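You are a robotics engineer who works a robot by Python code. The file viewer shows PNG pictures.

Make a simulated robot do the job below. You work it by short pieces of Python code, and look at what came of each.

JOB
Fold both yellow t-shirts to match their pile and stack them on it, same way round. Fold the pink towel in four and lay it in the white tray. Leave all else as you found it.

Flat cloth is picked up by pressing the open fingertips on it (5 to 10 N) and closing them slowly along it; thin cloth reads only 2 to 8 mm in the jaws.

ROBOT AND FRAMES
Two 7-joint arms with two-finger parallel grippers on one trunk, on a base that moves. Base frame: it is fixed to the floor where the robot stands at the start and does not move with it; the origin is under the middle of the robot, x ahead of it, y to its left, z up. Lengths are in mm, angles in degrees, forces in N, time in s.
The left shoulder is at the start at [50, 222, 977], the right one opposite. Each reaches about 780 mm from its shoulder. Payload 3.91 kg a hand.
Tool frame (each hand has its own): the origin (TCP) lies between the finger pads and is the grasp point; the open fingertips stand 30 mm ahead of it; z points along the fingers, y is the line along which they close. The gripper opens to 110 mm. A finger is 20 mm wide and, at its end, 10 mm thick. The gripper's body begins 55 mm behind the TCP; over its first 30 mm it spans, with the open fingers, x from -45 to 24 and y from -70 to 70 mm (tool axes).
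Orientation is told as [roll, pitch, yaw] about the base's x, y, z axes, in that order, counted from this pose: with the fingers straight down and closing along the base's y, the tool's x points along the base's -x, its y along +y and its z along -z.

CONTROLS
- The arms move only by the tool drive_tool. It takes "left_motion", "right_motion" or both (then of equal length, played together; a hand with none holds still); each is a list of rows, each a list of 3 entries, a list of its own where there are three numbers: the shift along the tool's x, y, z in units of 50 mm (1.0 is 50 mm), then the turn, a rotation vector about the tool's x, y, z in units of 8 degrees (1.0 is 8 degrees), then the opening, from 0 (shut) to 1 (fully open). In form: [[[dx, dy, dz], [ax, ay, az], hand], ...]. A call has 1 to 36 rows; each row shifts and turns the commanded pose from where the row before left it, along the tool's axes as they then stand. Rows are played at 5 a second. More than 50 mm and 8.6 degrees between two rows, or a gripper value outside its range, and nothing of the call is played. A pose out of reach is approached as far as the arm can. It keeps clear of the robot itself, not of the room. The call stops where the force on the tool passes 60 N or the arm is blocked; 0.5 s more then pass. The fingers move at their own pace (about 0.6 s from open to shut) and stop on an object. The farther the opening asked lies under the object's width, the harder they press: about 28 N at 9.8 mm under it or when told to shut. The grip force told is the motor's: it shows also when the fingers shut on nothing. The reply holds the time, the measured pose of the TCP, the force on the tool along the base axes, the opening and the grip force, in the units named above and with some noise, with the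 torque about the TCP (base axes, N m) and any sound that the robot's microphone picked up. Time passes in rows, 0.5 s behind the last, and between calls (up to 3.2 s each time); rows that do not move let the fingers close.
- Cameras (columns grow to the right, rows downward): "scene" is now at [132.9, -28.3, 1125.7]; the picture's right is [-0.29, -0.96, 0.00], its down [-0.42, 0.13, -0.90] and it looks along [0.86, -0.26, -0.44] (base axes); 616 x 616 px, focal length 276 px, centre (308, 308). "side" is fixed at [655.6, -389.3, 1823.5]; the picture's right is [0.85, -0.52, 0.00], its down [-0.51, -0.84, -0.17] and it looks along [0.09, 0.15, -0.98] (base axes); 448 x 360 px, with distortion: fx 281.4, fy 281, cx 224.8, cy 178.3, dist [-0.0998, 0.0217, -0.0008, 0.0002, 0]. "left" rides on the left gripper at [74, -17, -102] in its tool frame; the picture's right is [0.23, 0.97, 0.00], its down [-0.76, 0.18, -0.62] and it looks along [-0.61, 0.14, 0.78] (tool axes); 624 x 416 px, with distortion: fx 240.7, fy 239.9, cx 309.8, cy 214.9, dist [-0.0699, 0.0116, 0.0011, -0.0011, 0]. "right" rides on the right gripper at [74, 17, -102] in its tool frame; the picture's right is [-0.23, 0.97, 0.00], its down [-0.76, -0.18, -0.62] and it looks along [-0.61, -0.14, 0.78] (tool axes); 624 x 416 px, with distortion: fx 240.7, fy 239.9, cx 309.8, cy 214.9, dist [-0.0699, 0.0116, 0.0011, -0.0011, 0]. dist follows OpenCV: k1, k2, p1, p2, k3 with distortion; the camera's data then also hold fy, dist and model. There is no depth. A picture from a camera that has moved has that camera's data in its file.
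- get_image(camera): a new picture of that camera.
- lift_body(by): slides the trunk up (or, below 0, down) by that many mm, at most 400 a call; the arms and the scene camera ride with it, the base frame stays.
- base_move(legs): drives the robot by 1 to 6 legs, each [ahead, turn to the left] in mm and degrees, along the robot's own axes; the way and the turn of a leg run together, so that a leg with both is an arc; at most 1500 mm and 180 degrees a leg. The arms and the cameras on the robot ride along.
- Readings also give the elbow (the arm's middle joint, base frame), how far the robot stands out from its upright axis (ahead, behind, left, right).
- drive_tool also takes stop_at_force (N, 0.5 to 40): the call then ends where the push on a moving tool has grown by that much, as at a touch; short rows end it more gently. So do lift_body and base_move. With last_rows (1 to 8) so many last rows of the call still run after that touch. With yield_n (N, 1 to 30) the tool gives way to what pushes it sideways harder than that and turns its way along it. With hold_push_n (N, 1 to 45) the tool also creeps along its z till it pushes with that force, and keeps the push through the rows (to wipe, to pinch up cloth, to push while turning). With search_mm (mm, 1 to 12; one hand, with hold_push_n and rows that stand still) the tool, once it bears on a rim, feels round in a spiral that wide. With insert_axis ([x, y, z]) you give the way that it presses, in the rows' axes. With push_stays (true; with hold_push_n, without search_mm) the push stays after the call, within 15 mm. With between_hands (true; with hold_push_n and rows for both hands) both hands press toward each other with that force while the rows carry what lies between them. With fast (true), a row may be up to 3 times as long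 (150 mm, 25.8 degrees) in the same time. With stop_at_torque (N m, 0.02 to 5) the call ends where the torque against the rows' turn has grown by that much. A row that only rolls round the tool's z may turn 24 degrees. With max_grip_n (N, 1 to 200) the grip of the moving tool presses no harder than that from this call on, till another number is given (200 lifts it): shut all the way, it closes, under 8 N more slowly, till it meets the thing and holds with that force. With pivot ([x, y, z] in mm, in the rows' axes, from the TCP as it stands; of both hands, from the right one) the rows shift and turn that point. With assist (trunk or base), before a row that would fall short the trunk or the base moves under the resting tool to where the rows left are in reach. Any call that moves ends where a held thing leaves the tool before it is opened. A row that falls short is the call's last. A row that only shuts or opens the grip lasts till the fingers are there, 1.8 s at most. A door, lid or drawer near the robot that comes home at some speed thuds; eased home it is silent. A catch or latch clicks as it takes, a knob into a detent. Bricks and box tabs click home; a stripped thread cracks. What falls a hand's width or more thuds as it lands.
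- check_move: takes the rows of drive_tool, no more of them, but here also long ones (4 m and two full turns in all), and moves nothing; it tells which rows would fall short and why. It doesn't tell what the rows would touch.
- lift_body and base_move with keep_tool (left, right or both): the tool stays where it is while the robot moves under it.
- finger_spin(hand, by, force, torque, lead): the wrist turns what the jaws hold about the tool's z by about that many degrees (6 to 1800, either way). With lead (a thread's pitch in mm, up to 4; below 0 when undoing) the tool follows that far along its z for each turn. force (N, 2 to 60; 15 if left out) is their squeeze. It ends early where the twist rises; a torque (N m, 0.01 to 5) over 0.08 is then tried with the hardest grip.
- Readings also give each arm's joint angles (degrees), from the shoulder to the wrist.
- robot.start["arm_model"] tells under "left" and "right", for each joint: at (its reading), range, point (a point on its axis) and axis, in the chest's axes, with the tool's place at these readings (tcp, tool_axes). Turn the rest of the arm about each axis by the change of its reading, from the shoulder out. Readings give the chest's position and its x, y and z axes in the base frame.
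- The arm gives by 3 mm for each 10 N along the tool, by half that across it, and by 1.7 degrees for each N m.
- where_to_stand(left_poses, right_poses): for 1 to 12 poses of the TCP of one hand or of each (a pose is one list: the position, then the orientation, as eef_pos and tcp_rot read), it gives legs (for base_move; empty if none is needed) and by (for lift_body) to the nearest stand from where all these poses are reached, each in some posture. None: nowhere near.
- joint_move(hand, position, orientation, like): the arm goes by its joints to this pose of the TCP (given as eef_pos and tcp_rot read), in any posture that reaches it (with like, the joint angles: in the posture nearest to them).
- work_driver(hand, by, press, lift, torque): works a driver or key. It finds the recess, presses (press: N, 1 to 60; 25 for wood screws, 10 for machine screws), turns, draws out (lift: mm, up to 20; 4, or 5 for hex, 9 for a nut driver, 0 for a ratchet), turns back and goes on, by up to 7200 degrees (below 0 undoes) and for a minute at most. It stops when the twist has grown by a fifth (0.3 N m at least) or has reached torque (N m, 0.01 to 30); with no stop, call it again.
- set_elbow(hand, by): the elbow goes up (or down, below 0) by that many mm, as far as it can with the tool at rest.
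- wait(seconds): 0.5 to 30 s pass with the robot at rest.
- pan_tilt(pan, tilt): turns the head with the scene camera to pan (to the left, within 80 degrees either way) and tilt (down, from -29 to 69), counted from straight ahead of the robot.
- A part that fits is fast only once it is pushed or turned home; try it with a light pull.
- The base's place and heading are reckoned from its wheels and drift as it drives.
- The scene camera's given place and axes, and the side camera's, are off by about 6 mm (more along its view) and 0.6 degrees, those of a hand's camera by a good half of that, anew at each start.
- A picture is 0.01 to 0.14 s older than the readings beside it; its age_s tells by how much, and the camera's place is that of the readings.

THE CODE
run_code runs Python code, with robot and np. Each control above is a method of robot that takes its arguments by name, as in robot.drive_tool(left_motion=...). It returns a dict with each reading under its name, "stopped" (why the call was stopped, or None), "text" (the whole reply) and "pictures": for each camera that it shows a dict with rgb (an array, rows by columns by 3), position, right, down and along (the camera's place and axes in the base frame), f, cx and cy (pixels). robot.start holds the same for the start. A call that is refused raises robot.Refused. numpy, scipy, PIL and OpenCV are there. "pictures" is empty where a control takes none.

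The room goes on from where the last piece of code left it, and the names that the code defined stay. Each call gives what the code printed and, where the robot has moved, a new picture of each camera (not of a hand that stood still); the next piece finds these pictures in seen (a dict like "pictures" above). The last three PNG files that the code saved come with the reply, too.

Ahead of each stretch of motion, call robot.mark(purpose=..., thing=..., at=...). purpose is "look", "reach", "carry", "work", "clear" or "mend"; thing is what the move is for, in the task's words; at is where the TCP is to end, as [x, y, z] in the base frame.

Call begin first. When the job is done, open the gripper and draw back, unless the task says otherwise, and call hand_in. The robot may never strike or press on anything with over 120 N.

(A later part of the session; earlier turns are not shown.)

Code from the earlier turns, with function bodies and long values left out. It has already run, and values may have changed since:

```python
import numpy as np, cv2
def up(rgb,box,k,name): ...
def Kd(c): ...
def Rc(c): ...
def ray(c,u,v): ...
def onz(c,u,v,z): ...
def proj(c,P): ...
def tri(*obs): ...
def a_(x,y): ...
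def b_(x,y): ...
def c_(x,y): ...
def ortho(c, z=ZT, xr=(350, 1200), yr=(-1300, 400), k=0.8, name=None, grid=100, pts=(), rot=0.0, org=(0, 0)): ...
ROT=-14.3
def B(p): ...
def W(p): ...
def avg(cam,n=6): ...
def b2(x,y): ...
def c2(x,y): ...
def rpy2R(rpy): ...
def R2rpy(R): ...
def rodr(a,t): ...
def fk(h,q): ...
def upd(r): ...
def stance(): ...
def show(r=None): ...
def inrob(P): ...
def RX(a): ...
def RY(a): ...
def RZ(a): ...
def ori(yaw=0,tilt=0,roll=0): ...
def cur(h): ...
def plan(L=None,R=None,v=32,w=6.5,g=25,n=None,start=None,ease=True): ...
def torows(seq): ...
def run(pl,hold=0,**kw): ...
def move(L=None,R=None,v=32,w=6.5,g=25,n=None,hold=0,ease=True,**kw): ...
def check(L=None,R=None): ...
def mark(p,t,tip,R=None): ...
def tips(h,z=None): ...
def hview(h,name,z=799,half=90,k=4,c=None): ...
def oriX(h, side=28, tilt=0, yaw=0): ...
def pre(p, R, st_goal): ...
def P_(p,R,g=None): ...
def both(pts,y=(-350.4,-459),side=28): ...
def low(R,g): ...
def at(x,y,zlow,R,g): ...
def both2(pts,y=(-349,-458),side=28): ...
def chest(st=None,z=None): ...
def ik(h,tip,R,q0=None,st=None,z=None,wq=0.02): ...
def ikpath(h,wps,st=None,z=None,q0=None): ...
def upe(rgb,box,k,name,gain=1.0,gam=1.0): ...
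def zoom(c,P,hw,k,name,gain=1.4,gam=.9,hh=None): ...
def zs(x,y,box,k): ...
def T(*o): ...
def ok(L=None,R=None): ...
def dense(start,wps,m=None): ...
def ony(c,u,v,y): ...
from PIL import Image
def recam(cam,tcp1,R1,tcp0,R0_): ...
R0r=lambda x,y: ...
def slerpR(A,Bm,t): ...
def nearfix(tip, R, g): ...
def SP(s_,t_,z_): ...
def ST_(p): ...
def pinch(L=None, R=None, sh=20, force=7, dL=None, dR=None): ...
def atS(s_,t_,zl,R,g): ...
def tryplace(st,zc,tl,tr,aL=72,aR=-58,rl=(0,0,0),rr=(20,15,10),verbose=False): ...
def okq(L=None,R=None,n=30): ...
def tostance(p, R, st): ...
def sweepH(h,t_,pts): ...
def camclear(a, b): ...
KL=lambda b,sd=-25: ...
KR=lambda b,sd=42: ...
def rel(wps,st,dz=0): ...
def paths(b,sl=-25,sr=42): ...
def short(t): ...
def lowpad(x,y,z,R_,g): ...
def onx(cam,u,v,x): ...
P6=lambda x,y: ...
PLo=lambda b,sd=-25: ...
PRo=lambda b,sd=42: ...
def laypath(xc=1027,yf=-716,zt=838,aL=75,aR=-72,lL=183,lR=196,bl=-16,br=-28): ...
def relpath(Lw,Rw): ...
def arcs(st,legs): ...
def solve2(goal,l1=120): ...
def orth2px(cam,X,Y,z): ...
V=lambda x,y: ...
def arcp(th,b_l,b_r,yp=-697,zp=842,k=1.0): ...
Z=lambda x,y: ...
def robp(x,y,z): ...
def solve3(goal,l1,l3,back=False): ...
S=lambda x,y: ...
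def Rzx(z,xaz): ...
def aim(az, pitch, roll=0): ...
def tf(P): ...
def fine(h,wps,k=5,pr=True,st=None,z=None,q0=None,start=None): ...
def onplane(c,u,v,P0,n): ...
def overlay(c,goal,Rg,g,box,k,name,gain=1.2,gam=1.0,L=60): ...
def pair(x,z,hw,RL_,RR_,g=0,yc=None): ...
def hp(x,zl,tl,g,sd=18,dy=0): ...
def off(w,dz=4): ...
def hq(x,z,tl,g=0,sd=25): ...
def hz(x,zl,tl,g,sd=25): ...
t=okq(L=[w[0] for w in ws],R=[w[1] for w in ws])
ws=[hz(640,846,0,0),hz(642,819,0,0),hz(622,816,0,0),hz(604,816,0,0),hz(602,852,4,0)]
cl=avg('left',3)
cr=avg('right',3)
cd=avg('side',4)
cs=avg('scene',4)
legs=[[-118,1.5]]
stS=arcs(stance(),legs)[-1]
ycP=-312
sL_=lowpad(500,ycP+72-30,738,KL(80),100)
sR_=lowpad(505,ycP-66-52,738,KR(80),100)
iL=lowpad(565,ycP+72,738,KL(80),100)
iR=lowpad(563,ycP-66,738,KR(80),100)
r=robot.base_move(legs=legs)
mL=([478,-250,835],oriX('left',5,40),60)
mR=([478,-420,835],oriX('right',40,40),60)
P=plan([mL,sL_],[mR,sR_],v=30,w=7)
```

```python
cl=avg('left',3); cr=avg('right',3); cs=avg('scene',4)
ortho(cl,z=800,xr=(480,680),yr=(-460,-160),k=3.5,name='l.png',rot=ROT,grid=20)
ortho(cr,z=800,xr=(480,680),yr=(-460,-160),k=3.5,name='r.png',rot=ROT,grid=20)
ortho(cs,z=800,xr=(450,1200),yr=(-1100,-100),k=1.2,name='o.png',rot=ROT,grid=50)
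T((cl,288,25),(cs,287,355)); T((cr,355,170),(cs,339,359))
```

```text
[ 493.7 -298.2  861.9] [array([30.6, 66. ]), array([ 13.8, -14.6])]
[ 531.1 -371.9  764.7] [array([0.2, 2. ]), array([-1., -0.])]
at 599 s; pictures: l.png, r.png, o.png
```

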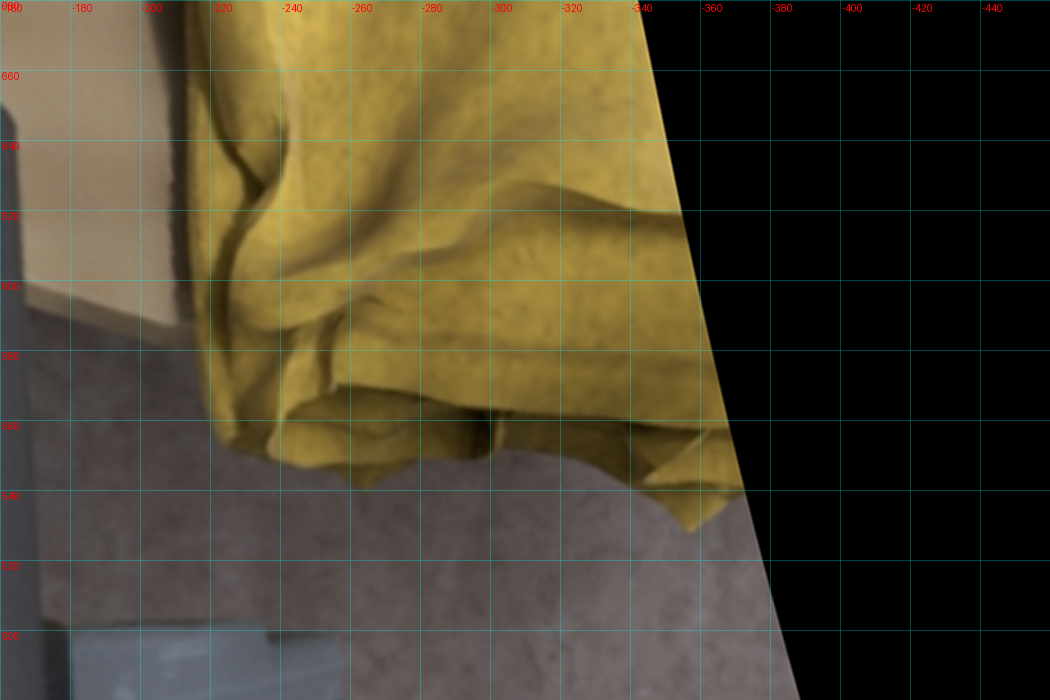

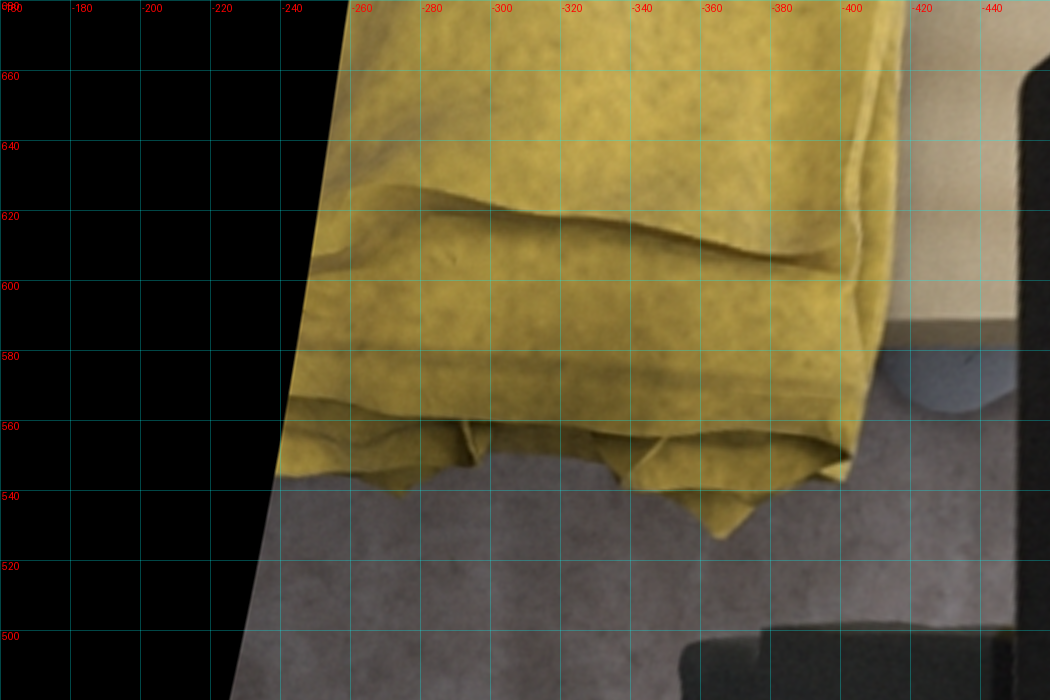

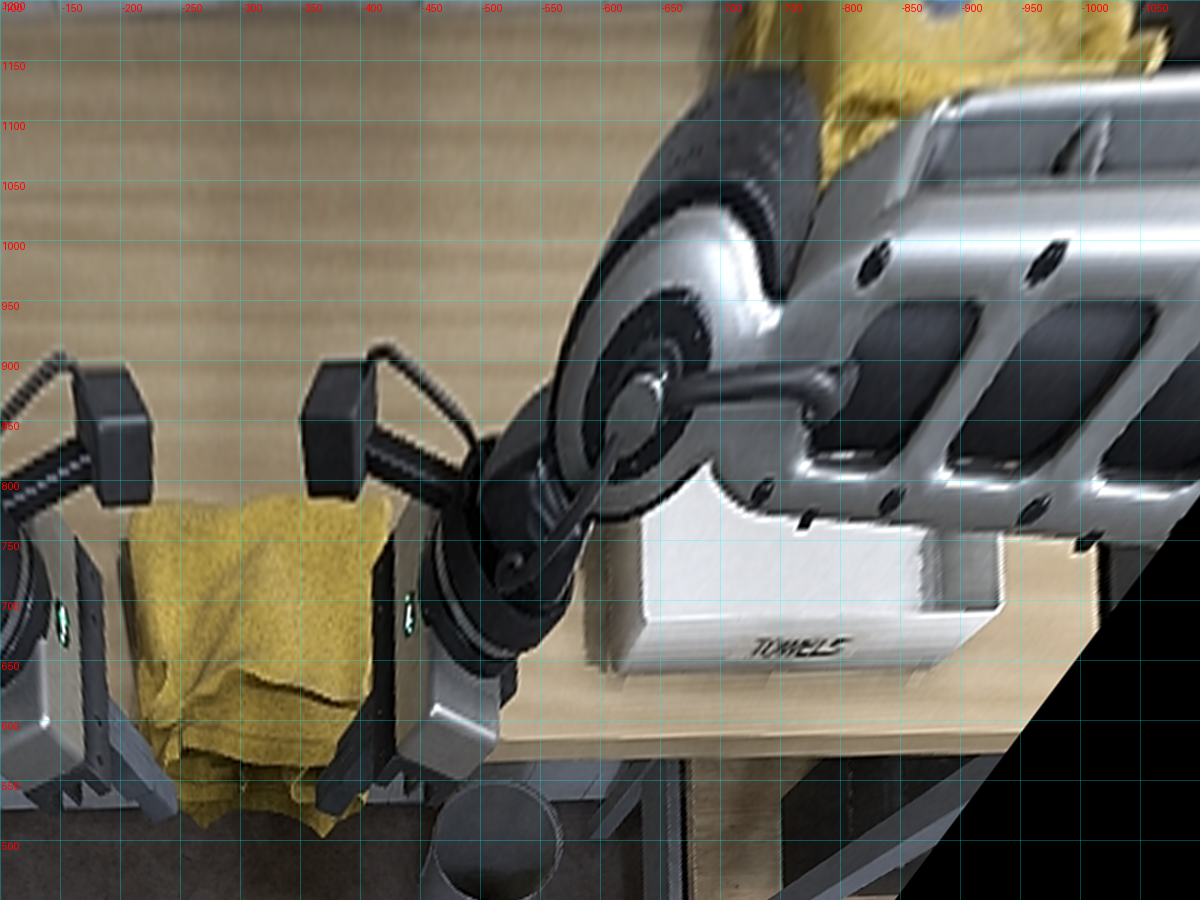

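```python
iL=lowpad(576,-240,738,KL(80),100); iR=lowpad(574,-375,738,KR(80),100)
sL_=lowpad(503,-240-30,738,KL(80),100); sR_=lowpad(505,-375-54,738,KR(80),100)
print(camclear(sL_,sR_),camclear(iL,iR))
t=okq(L=[mL,sL_,iL],R=[mR,sR_,iR]); print(short(t))
if t.startswith('every'):
    r=move(L=[mL,sL_],R=[mR,sR_],v=28,w=7)
    r=move(L=[iL],R=[iR],v=16)
    cl=avg('left',3); cr=avg('right',3); cs=avg('scene',4)
    upe(cs['rgb'],(220,260,400,420),6,'s.png',1.4,.9)
    upe(np.hstack([cl['rgb'][0:300,110:510],cr['rgb'][0:300,110:510]]),(0,0,800,300),2,'h.png',1.4,.9)
```

```text
42.5 18.5
every row is in reach
t 602.8 stop None stance [  42.2 -329.3    2.5] chest z 1107.1
  left p [ 484.  -282.4  791.7] rpyB [-80.8  -4.2 114.6] F [2.6 1.2 0.8] gap 99.9 gf 0.0 elb [ 363.9 -168.3 1030. ] q [  78.  -12. -139.   88. -155.  112.   53.]
  right p [ 491.  -449.2  791.2] rpyB [ 82.6   6.9 -48.6] F [-7.  -2.4 -1.4] gap 99.9 gf 0.1 elb [ 133.5 -750.3  888. ] q [   1.   45.  -37.  106. -164.   -4.  -64.]
  tip left [ 510.8 -269.7  786.9] err [-0.9  0.3 -0.3] ang 0.1 rows 14
  tip right [ 513.  -429.2  787.4] err [-0.7 -0.2  0.1] ang 0.3 rows 14
["left joints allow a turn about the tool's z of: [230.0, -120.0]", "right joints allow a turn about the tool's z of: [290.0, -100.0]", 'stops so far: 1']
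t 604.7 stop None stance [  42.2 -329.3    2.5] chest z 1107.1
  left p [ 558.8 -252.5  792.3] rpyB [-80.9  -4.2 114.7] F [1.1 0.9 1.1] gap 99.9 gf 0.1 elb [ 370.8 -147.  1043. ] q [  80.   -8. -140.   80. -157.   99.   50.]
  right p [ 561.2 -394.7  790.9] rpyB [ 82.3   6.6 -48.1] F [-5.8 -2.1 -0.9] gap 99.9 gf 0.1 elb [ 206.5 -704.8  873. ] q [  19.   35.  -48.   93. -162.   -1.  -63.]
  tip left [ 585.5 -239.8  787.6] err [0.9 0.2 0.3] ang 0.0 rows 7
  tip right [ 583.  -374.5  786.9] err [ 0.3  0.5 -0.3] ang 0.4 rows 7
["left joints allow a turn about the tool's z of: [220.0, -120.0]", "right joints allow a turn about the tool's z of: [360.0, -110.0]", 'stops so far: 1']
at 605 s; pictures: scene, right, left, side, s.png, h.png
```

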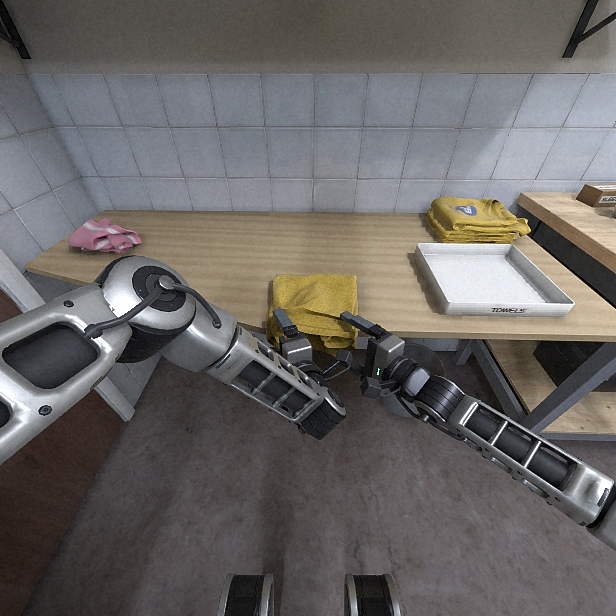

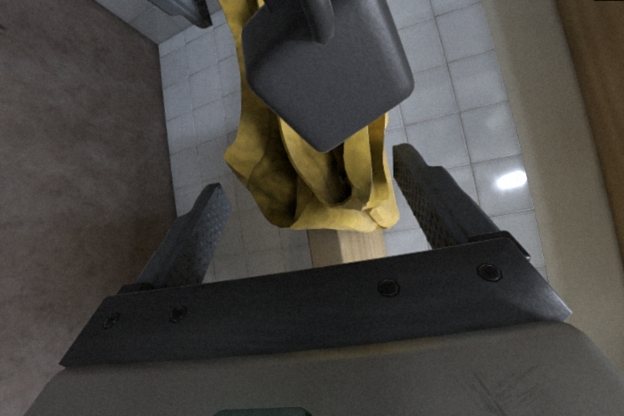

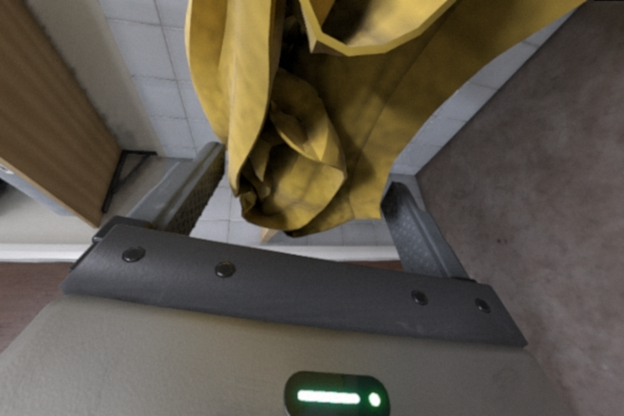

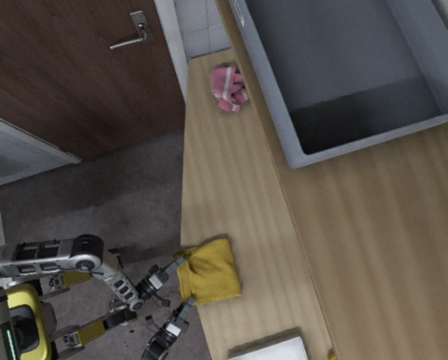

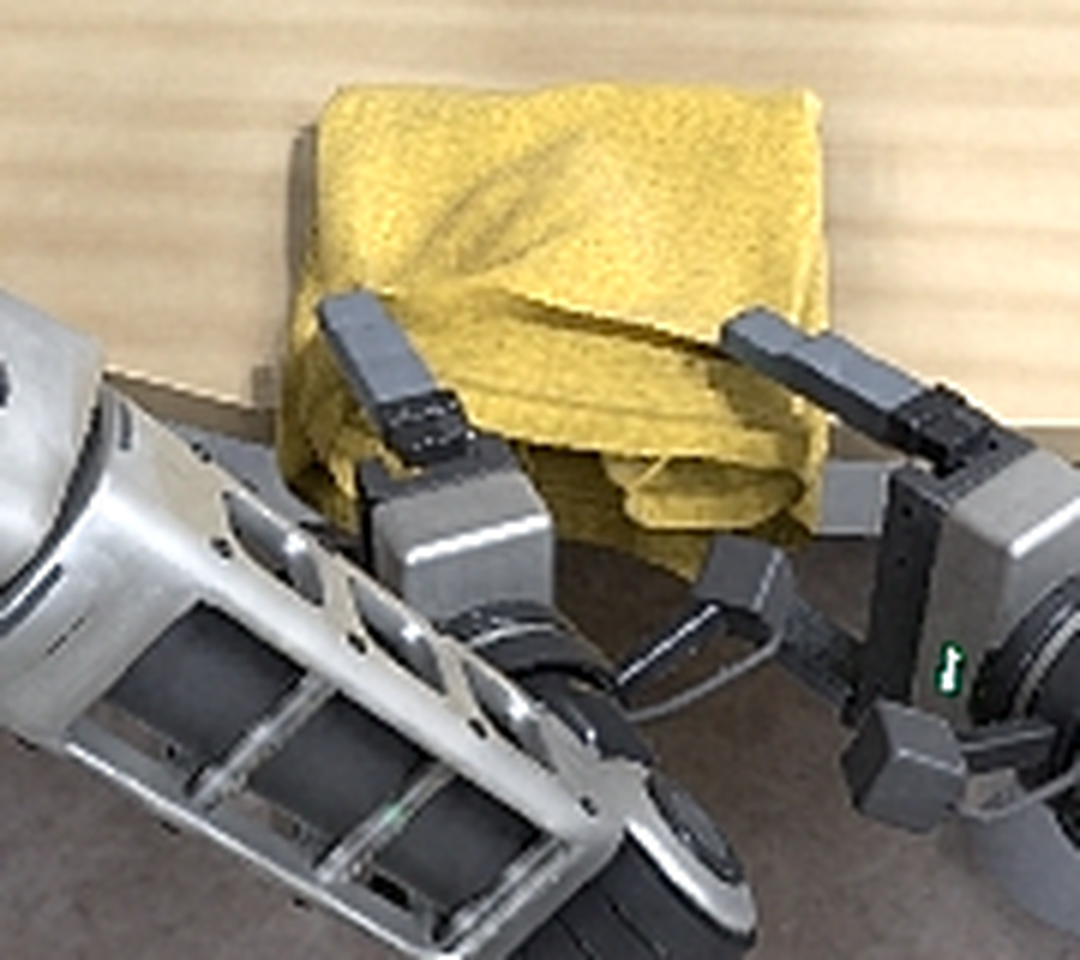

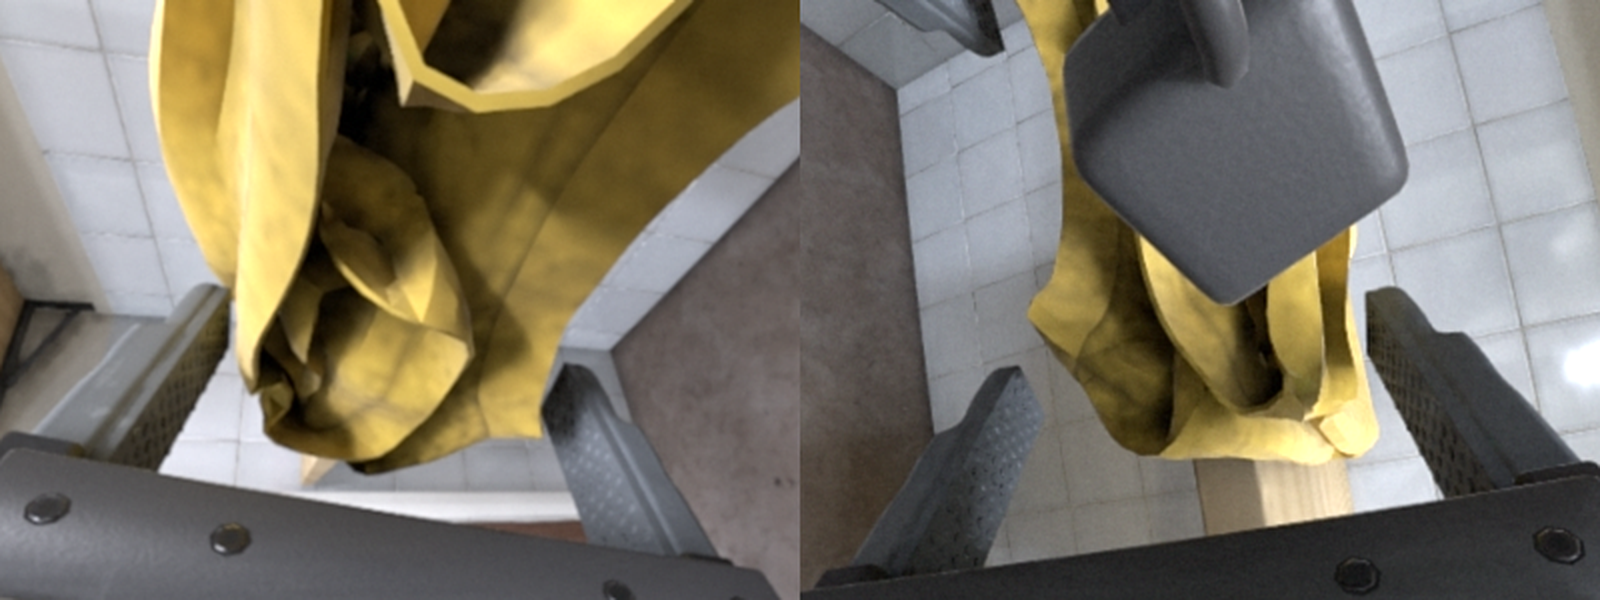

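```python
wL=[lowpad(576,-240,770,KL(80),66),lowpad(576,-240,795,KL(80),36),([578,-240,806],KL(80),0)]
wR=[lowpad(574,-375,770,KR(80),66),lowpad(574,-375,795,KR(80),36),([576,-375,806],KR(80),0)]
print(short(okq(L=wL,R=wR)))
r=move(L=wL,R=wR,v=12,g=11,hold=3)
cl=avg('left',3); cr=avg('right',3); cs=avg('scene',4)
upe(cs['rgb'],(220,260,400,420),6,'s.png',1.4,.9)
upe(np.hstack([cl['rgb'][0:300,110:510],cr['rgb'][0:300,110:510]]),(0,0,800,300),2,'h.png',1.4,.9)
```

```text
every row is in reach
t 608.1 stop None stance [  42.2 -329.3    2.5] chest z 1107.7
  left p [ 550.9 -253.   811.1] rpyB [-81.   -4.1 114.7] F [2.1 1.2 3.2] gap 8.9 gf 11.6 elb [ 374.9 -142.8 1057. ] q [  83.   -7. -139.   84. -156.  102.   50.]
  right p [ 554.2 -394.4  810.7] rpyB [ 83.1   6.4 -48.4] F [-5.3 -2.9  2.6] gap 8.2 gf 27.7 elb [ 195.3 -705.6  870. ] q [  16.   35.  -44.   97. -144.    3.  -83.]
  tip left [ 577.6 -240.3  806.4] err [-0.4 -0.3  0.4] ang 0.1 rows 14
  tip right [ 576.2 -374.4  807.1] err [0.2 0.6 1.1] ang 0.6 rows 14
['left_mean force: [2.17, 0.67, 3.08]', 'right_mean force: [-5.92, -1.55, 2.58]', "left joints allow a turn about the tool's z of: [220.0, -120.0]", "right joints allow a turn about the tool's z of: [230.0, -110.0]", 'stops so far: 1']
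at 609 s; pictures: scene, right, left, side, s.png, h.png
```

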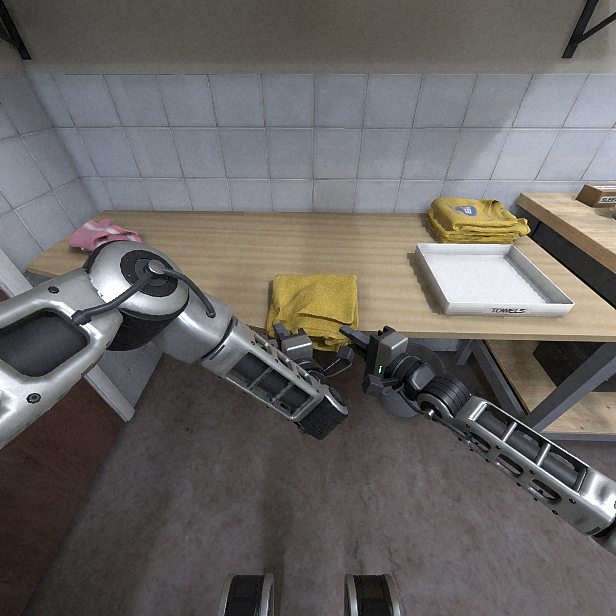

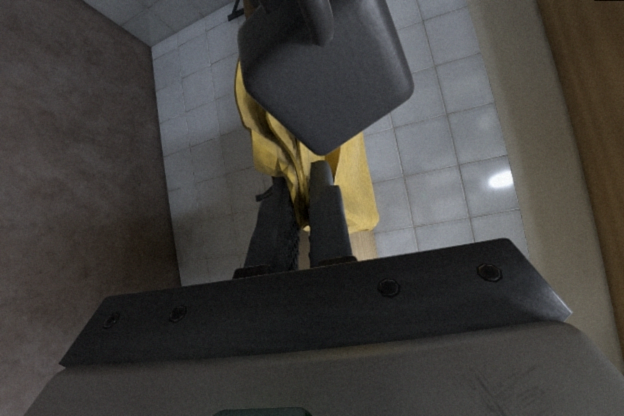

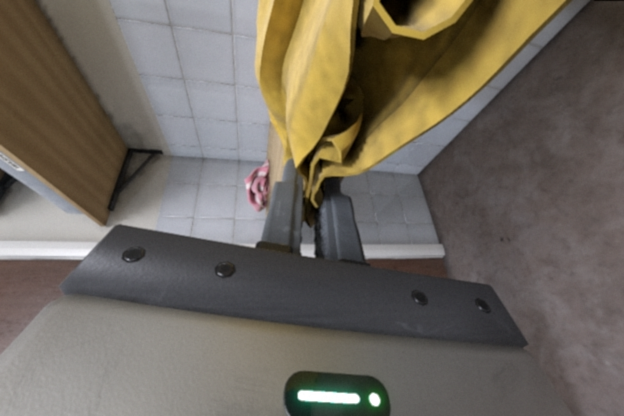

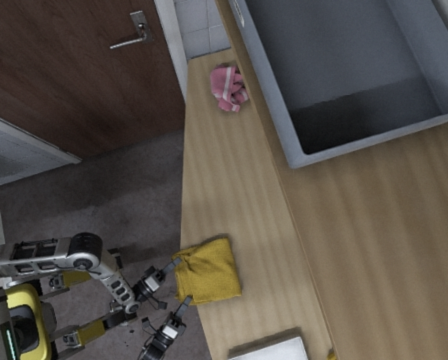

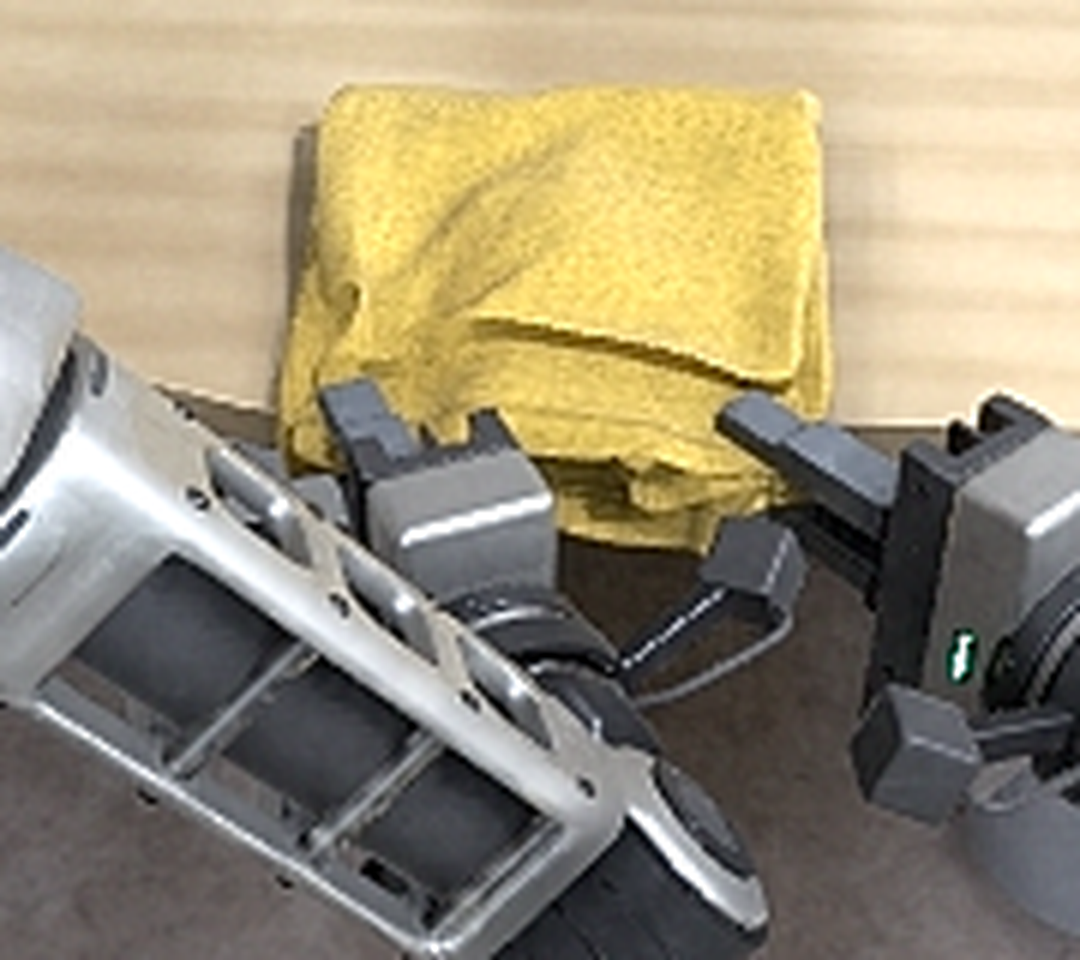

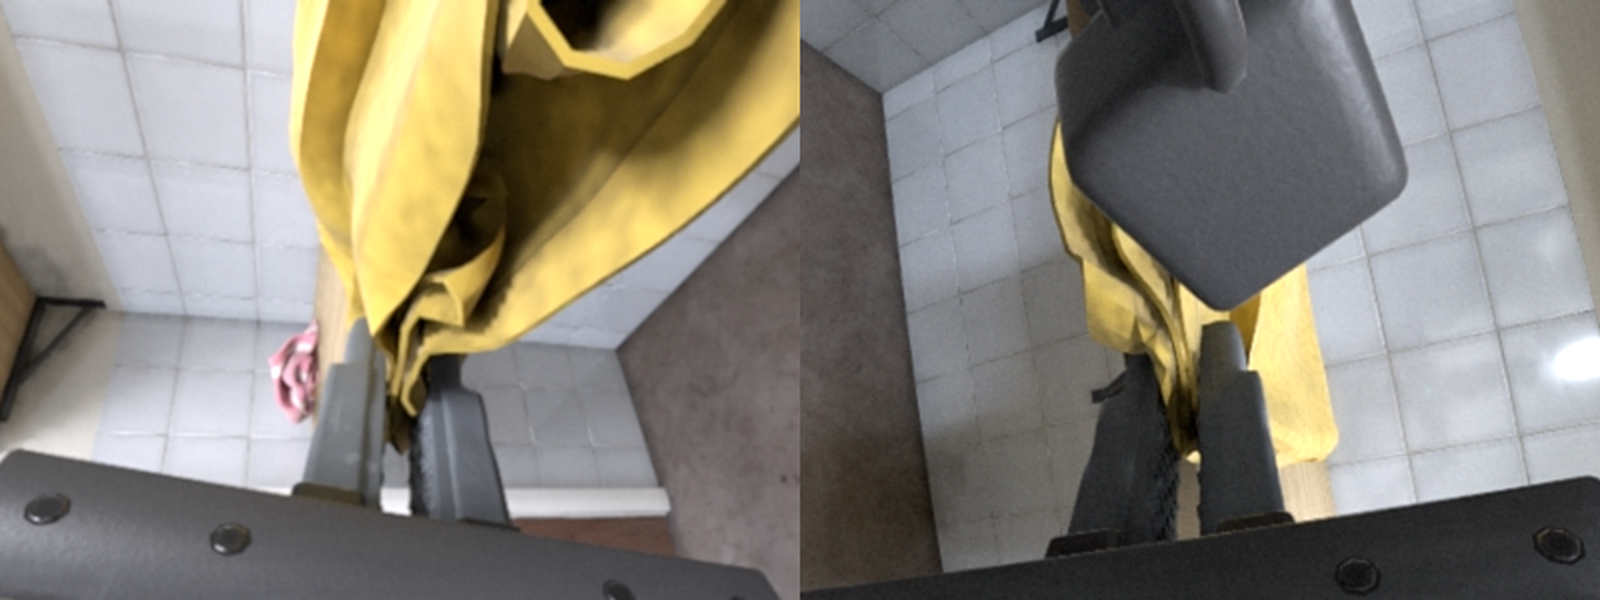

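```python
wL=[([584,-239,868],KL(62),0),([596,-237,965],KL(34),0),([585,-236,1086],KL(8),0)]
wR=[([582,-376,868],KR(62),0),([594,-378,966],KR(34),0),([583,-379,1088],KR(8),0)]
print([camclear(a,b) for a,b in zip(wL,wR)]); fine('left',wL); fine('right',wR)
t=okq(L=wL,R=wR); print(short(t))
if t.startswith('every'):
    mark('carry','folded yellow t-shirt',wR[-1][0],wR[-1][1])
    r=move(L=wL,R=wR,v=22,w=6)
    cs=avg('scene',4)
    upe(cs['rgb'],(200,140,420,360),5,'s.png',1.5,.9)
    ortho(cs,z=803,xr=(550,1200),yr=(-1100,-550),k=1.6,name='o.png',rot=ROT,grid=50)
```

```text
[np.float64(20.4), np.float64(24.2), np.float64(26.0)]
[ 584 -239  868] q [  98.    1. -127.   96. -140.   93.   32.] err 0.0 0.0 elb [ 380. -103. 1135.] wr [ 408. -332.  962.]
[ 596 -237  965] q [ 109.    7. -110.   84. -108.   91.   -9.] err 0.0 0.0 elb [ 366.  -75. 1196.] wr [ 485. -330. 1130.]
[ 585 -236 1086] q [ 115.   -4. -100.   47.  -88.  111.  -47.] err 0.0 0.0 elb [ 353. -132. 1230.] wr [ 557. -329. 1283.]
[ 582 -376  868] q [  26.   38.  -39.  109. -134.   33.  -70.] err 0.0 0.0 elb [ 229. -717.  896.] wr [ 438. -523.  945.]
[ 594 -378  966] q [  52.   34.  -37.  102. -110.   70.  -56.] err 0.0 0.0 elb [ 317. -697.  963.] wr [ 503. -525. 1101.]
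[ 583 -379 1088] q [ 77.  24. -36.  78. -91.  97. -42.] err 0.0 0.0 elb [ 379. -650. 1062.] wr [ 560. -526. 1250.]
every row is in reach
t 614.4 stop None stance [  42.2 -329.3    2.5] chest z 1107.3
  left p [ 581.6 -249.6 1111.8] rpyB [ -8.7 -24.9  93.6] F [0.6 0.7 0.3] gap 8.4 gf 10.3 elb [ 349.4 -135.9 1238. ] q [ 117.   -4. -106.   47.  -82.  109.  -47.]
  right p [ 581.9 -398.7 1108.1] rpyB [ 10.3  41.2 -83.4] F [-1.1 -2.1 -2.6] gap 8.0 gf 27.4 elb [ 383.  -640.2 1055. ] q [ 76.  22. -32.  78. -94. 100. -42.]
  tip left [ 585.3 -236.8 1084.9] err [ 0.3 -0.8 -1.1] ang 0.2 rows 16
  tip right [ 585.  -378.8 1085.9] err [ 2.   0.2 -2.1] ang 0.5 rows 16
["left joints allow a turn about the tool's z of: [120.0, -220.0]", "right joints allow a turn about the tool's z of: [210.0, -130.0]", 'stops so far: 1']
at 615 s; pictures: scene, right, left, side, s.png, o.png
```

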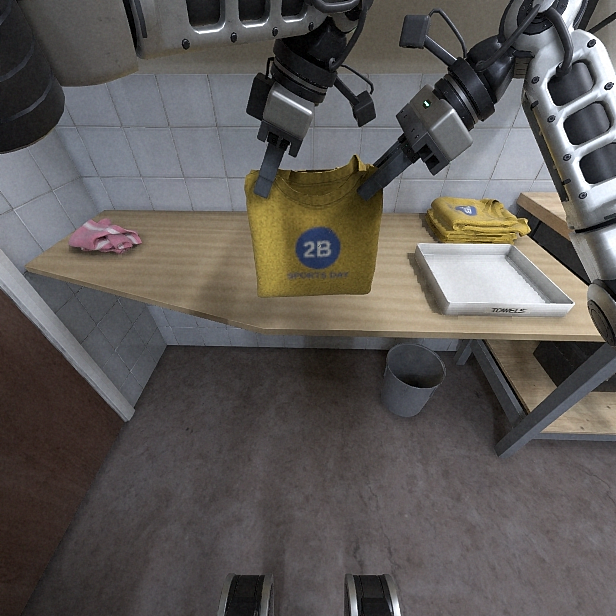

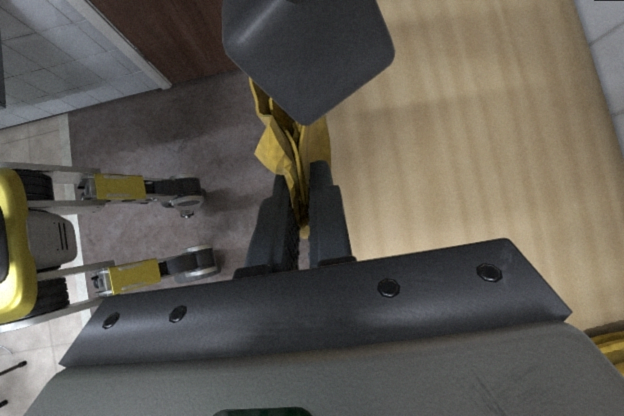

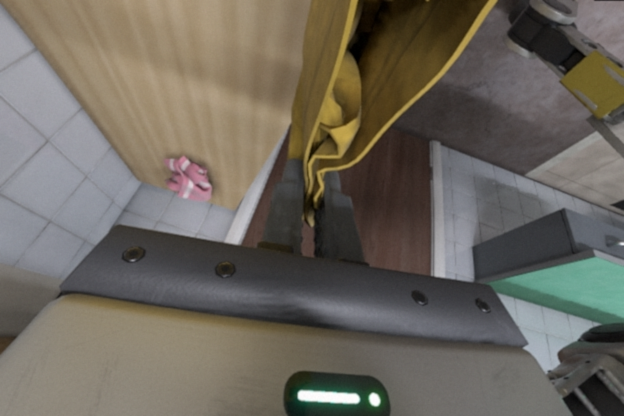

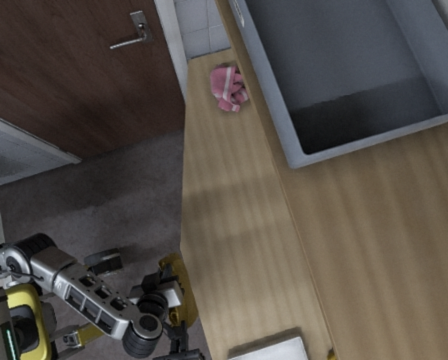

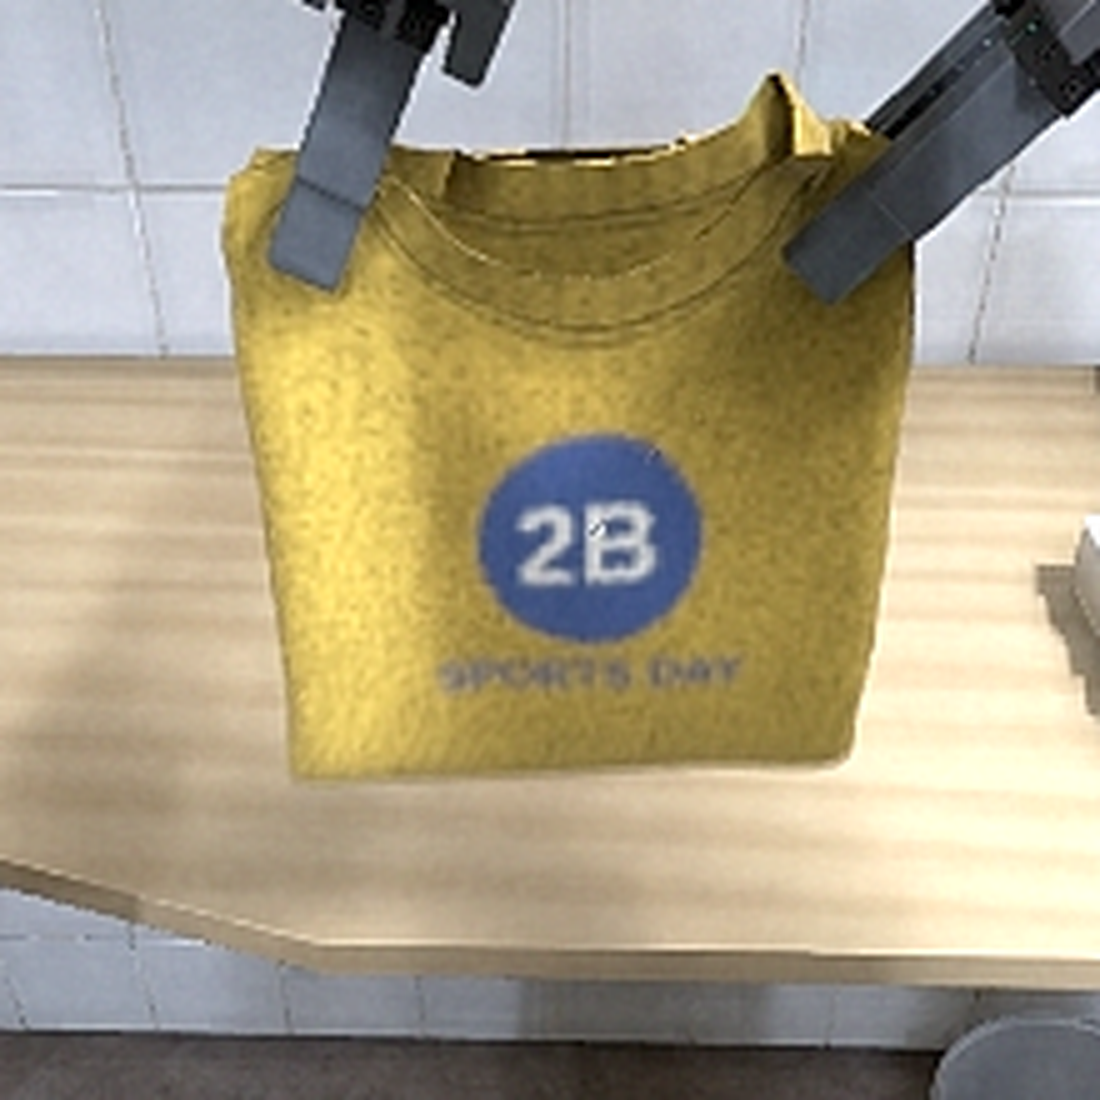

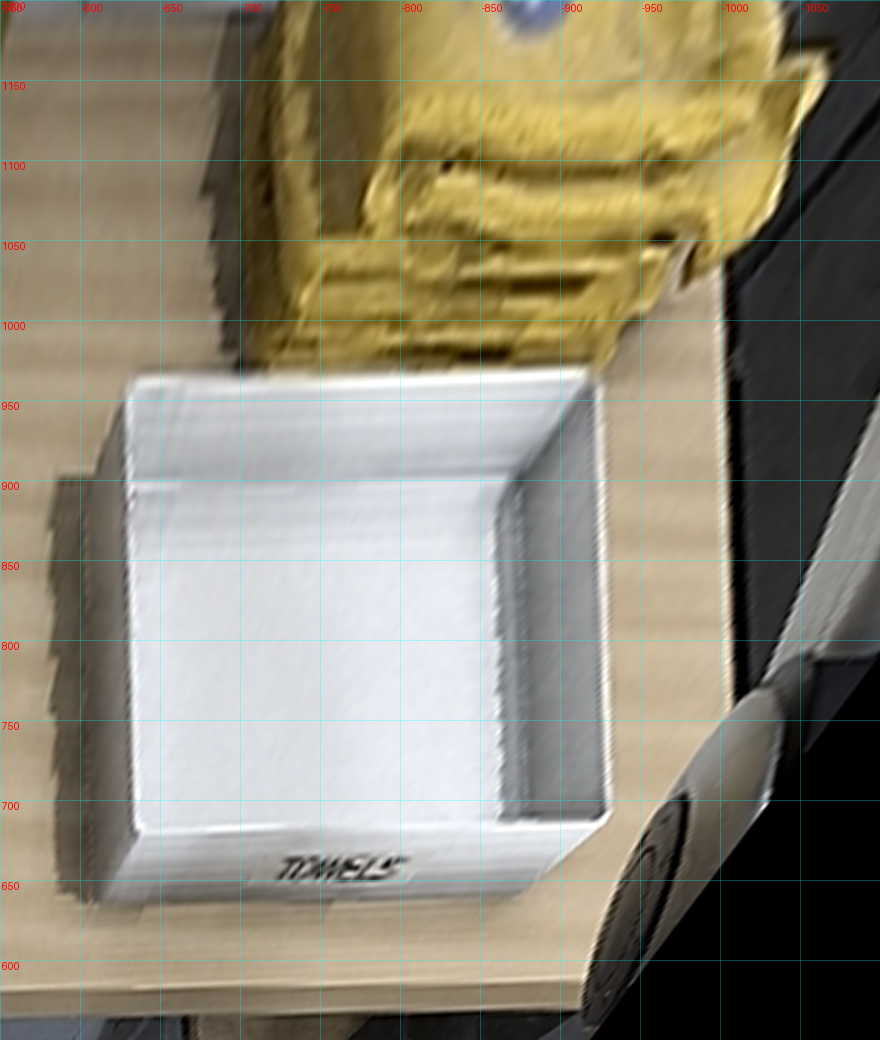

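```python
import inspect
print(stance(), cur('left')[0], cur('right')[0])
```

```text
[  42.2 -329.3    2.5] [ 585.3 -236.8 1084.9] [ 585.  -378.8 1085.9]
at 615 s; pictures: none, as the robot has not moved
```

```python
cs=avg('scene',4); sd=avg('side',4)
Image.fromarray(cs['rgb']).resize((1232,1232),Image.LANCZOS).save('a.png')
ortho(sd,z=810,xr=(400,1200),yr=(-1150,100),k=1.0,name='b.png',rot=ROT)
```

```text
at 617 s; pictures: a.png, b.png
```

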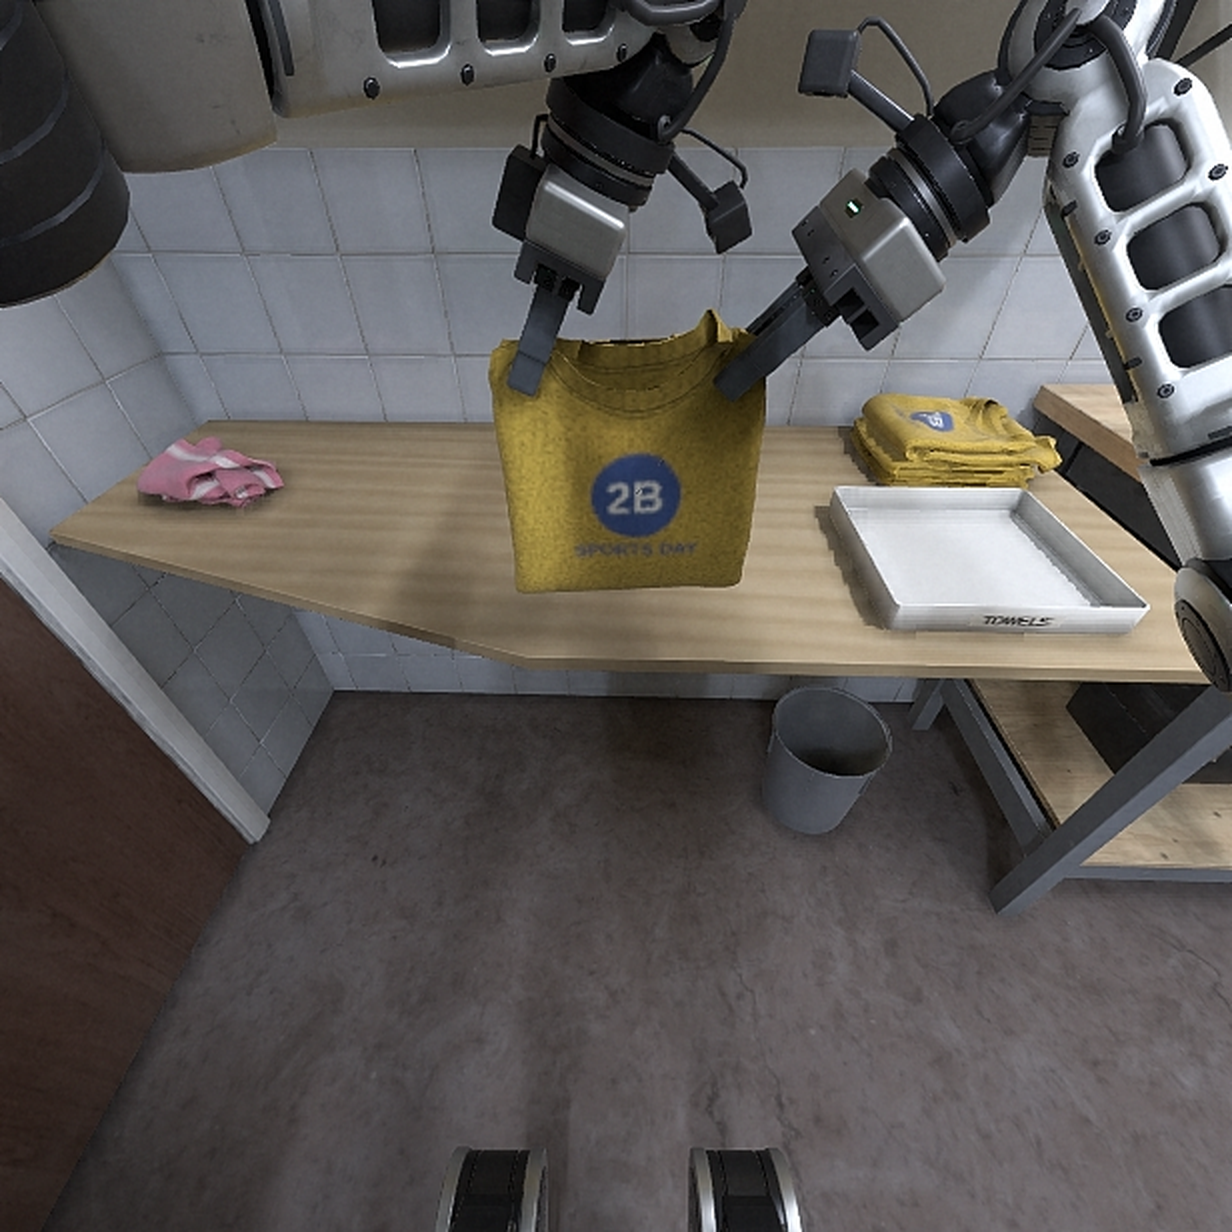

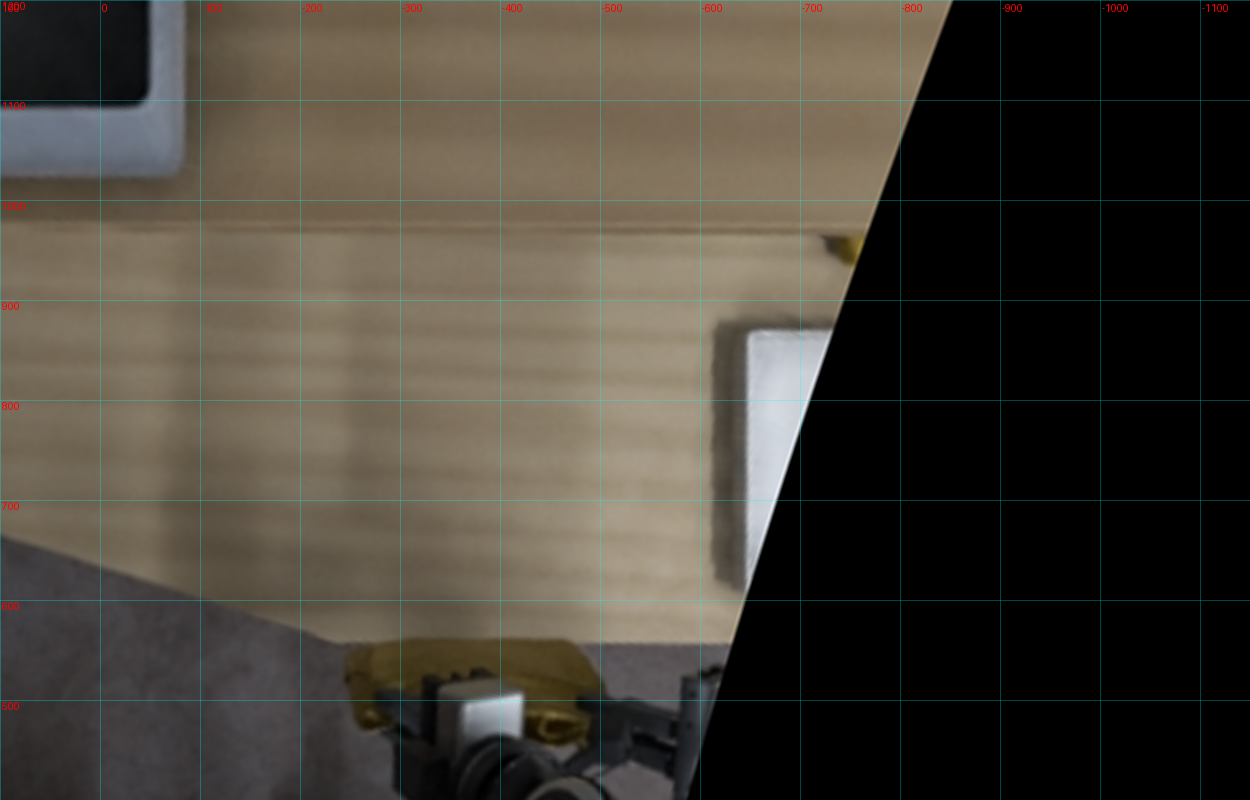

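```python
goal=[425,-825,-22]
zc=1088
pl,Rl=pre([1104,-742,zc],PLo(0),goal); pr_,Rr=pre([962,-742,zc],PRo(-16),goal)
print(pl,pr_,camclear((pl,Rl),(pr_,Rr)))
cl=cur('left'); cr=cur('right')
c0=(cl[0]+cr[0])/2; c1=(pl+pr_)/2
a0=np.degrees(np.arctan2(*(cl[0]-cr[0])[[1,0]]))-90; a1=np.degrees(np.arctan2(*(pl-pr_)[[1,0]]))-90
print(c0,c1,a0,a1)
WL=[];WR=[]
for u in np.linspace(0,1,7)[1:]:
    c=c0*(1-u)+c1*u; a=a0*(1-u)+a1*u; d=RZ(a)@np.array([0,71.,0])
    WL.append((c+d,RZ(a)@KL(8*(1-u)),0)); WR.append((c-d,RZ(a)@KR(8*(1-u)-16*u),0))
    print(camclear(WL[-1],WR[-1]),end=' ')
print()
ql=fine('left',WL); qr=fine('right',WR)
print(short(okq(WL,WR,n=16)))
legs=solve3(goal,0,300); print(legs); P=arcs(stance(),legs); print(P[::6].round())
```

```text
[ 625.7   27.8 1088. ] [ 496.5  -31.1 1088. ] 26.3
[ 585.2 -307.8 1085.4] [ 561.1   -1.6 1088. ] -0.12271114755002088 -65.49999999999999
26.0 26.2 26.4 26.4 26.4 26.3 
[ 595. -187. 1086.] q [ 119.    7. -106.   58.  -84.  104.  -57.] err 0.0 0.0 elb [ 345.  -78. 1246.] wr [ 554. -274. 1284.]
[ 604. -140. 1086.] q [ 120.   16. -106.   65.  -87.  100.  -70.] err 0.0 0.0 elb [ 336.  -31. 1246.] wr [ 552. -219. 1285.]
[ 612.  -95. 1087.] q [ 120.   24. -106.   70.  -89.   96.  -84.] err 0.0 0.0 elb [ 323.    8. 1242.] wr [ 550. -166. 1286.]
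[ 618.  -52. 1087.] q [ 120.   31. -106.   72.  -90.   92.  -99.] err 0.0 0.0 elb [ 309.   41. 1236.] wr [ 547. -113. 1286.]
[ 623.  -12. 1088.] q [ 120.   37. -105.   72.  -91.   89. -115.] err 0.0 0.0 elb [ 294.   68. 1227.] wr [ 544.  -62. 1287.]
[ 626.   28. 1088.] q [ 120.   42. -105.   70.  -90.   86. -132.] err 0.0 0.0 elb [ 279.   90. 1218.] wr [ 541.  -11. 1287.]
[ 568. -326. 1086.] q [  75.   18.  -35.   86. -101.   96.  -22.] err 0.0 0.0 elb [ 386. -619. 1048.] wr [ 528. -469. 1249.]
[ 551. -272. 1086.] q [  75.   12.  -39.   90. -108.   94.   -2.] err 0.0 0.0 elb [ 392. -587. 1049.] wr [ 496. -408. 1250.]
[ 535. -214. 1087.] q [  77.    4.  -44.   91. -117.   93.   16.] err 0.0 0.0 elb [ 395. -545. 1054.] wr [ 464. -344. 1250.]
[ 520. -155. 1087.] q [  79.   -5.  -48.   87. -126.   92.   33.] err 0.0 0.0 elb [ 392. -495. 1065.] wr [ 435. -277. 1249.]
[ 507.  -94. 1088.] q [  82.  -16.  -52.   78. -135.   91.   48.] err 0.0 0.0 elb [ 378. -440. 1080.] wr [ 407. -207. 1247.]
[ 496.  -31. 1088.] q [ 100.  -22.  -72.   63. -120.   76.   70.] err 0.0 0.0 elb [ 359. -409. 1161.] wr [ 381. -133. 1245.]
every row is in reach
[[0, -63.9], [342, 0], [300, 39.4]]
[[  42. -329.   -1.]
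 [  42. -329.  -20.]
 [  42. -329.  -39.]
 [  42. -329.  -58.]
 [  83. -404.  -61.]
 [ 132. -494.  -61.]
 [ 181. -584.  -61.]
 [ 229. -668.  -55.]
 [ 288. -736.  -44.]
 [ 359. -791.  -32.]]
at 617 s; pictures: scene, side
```

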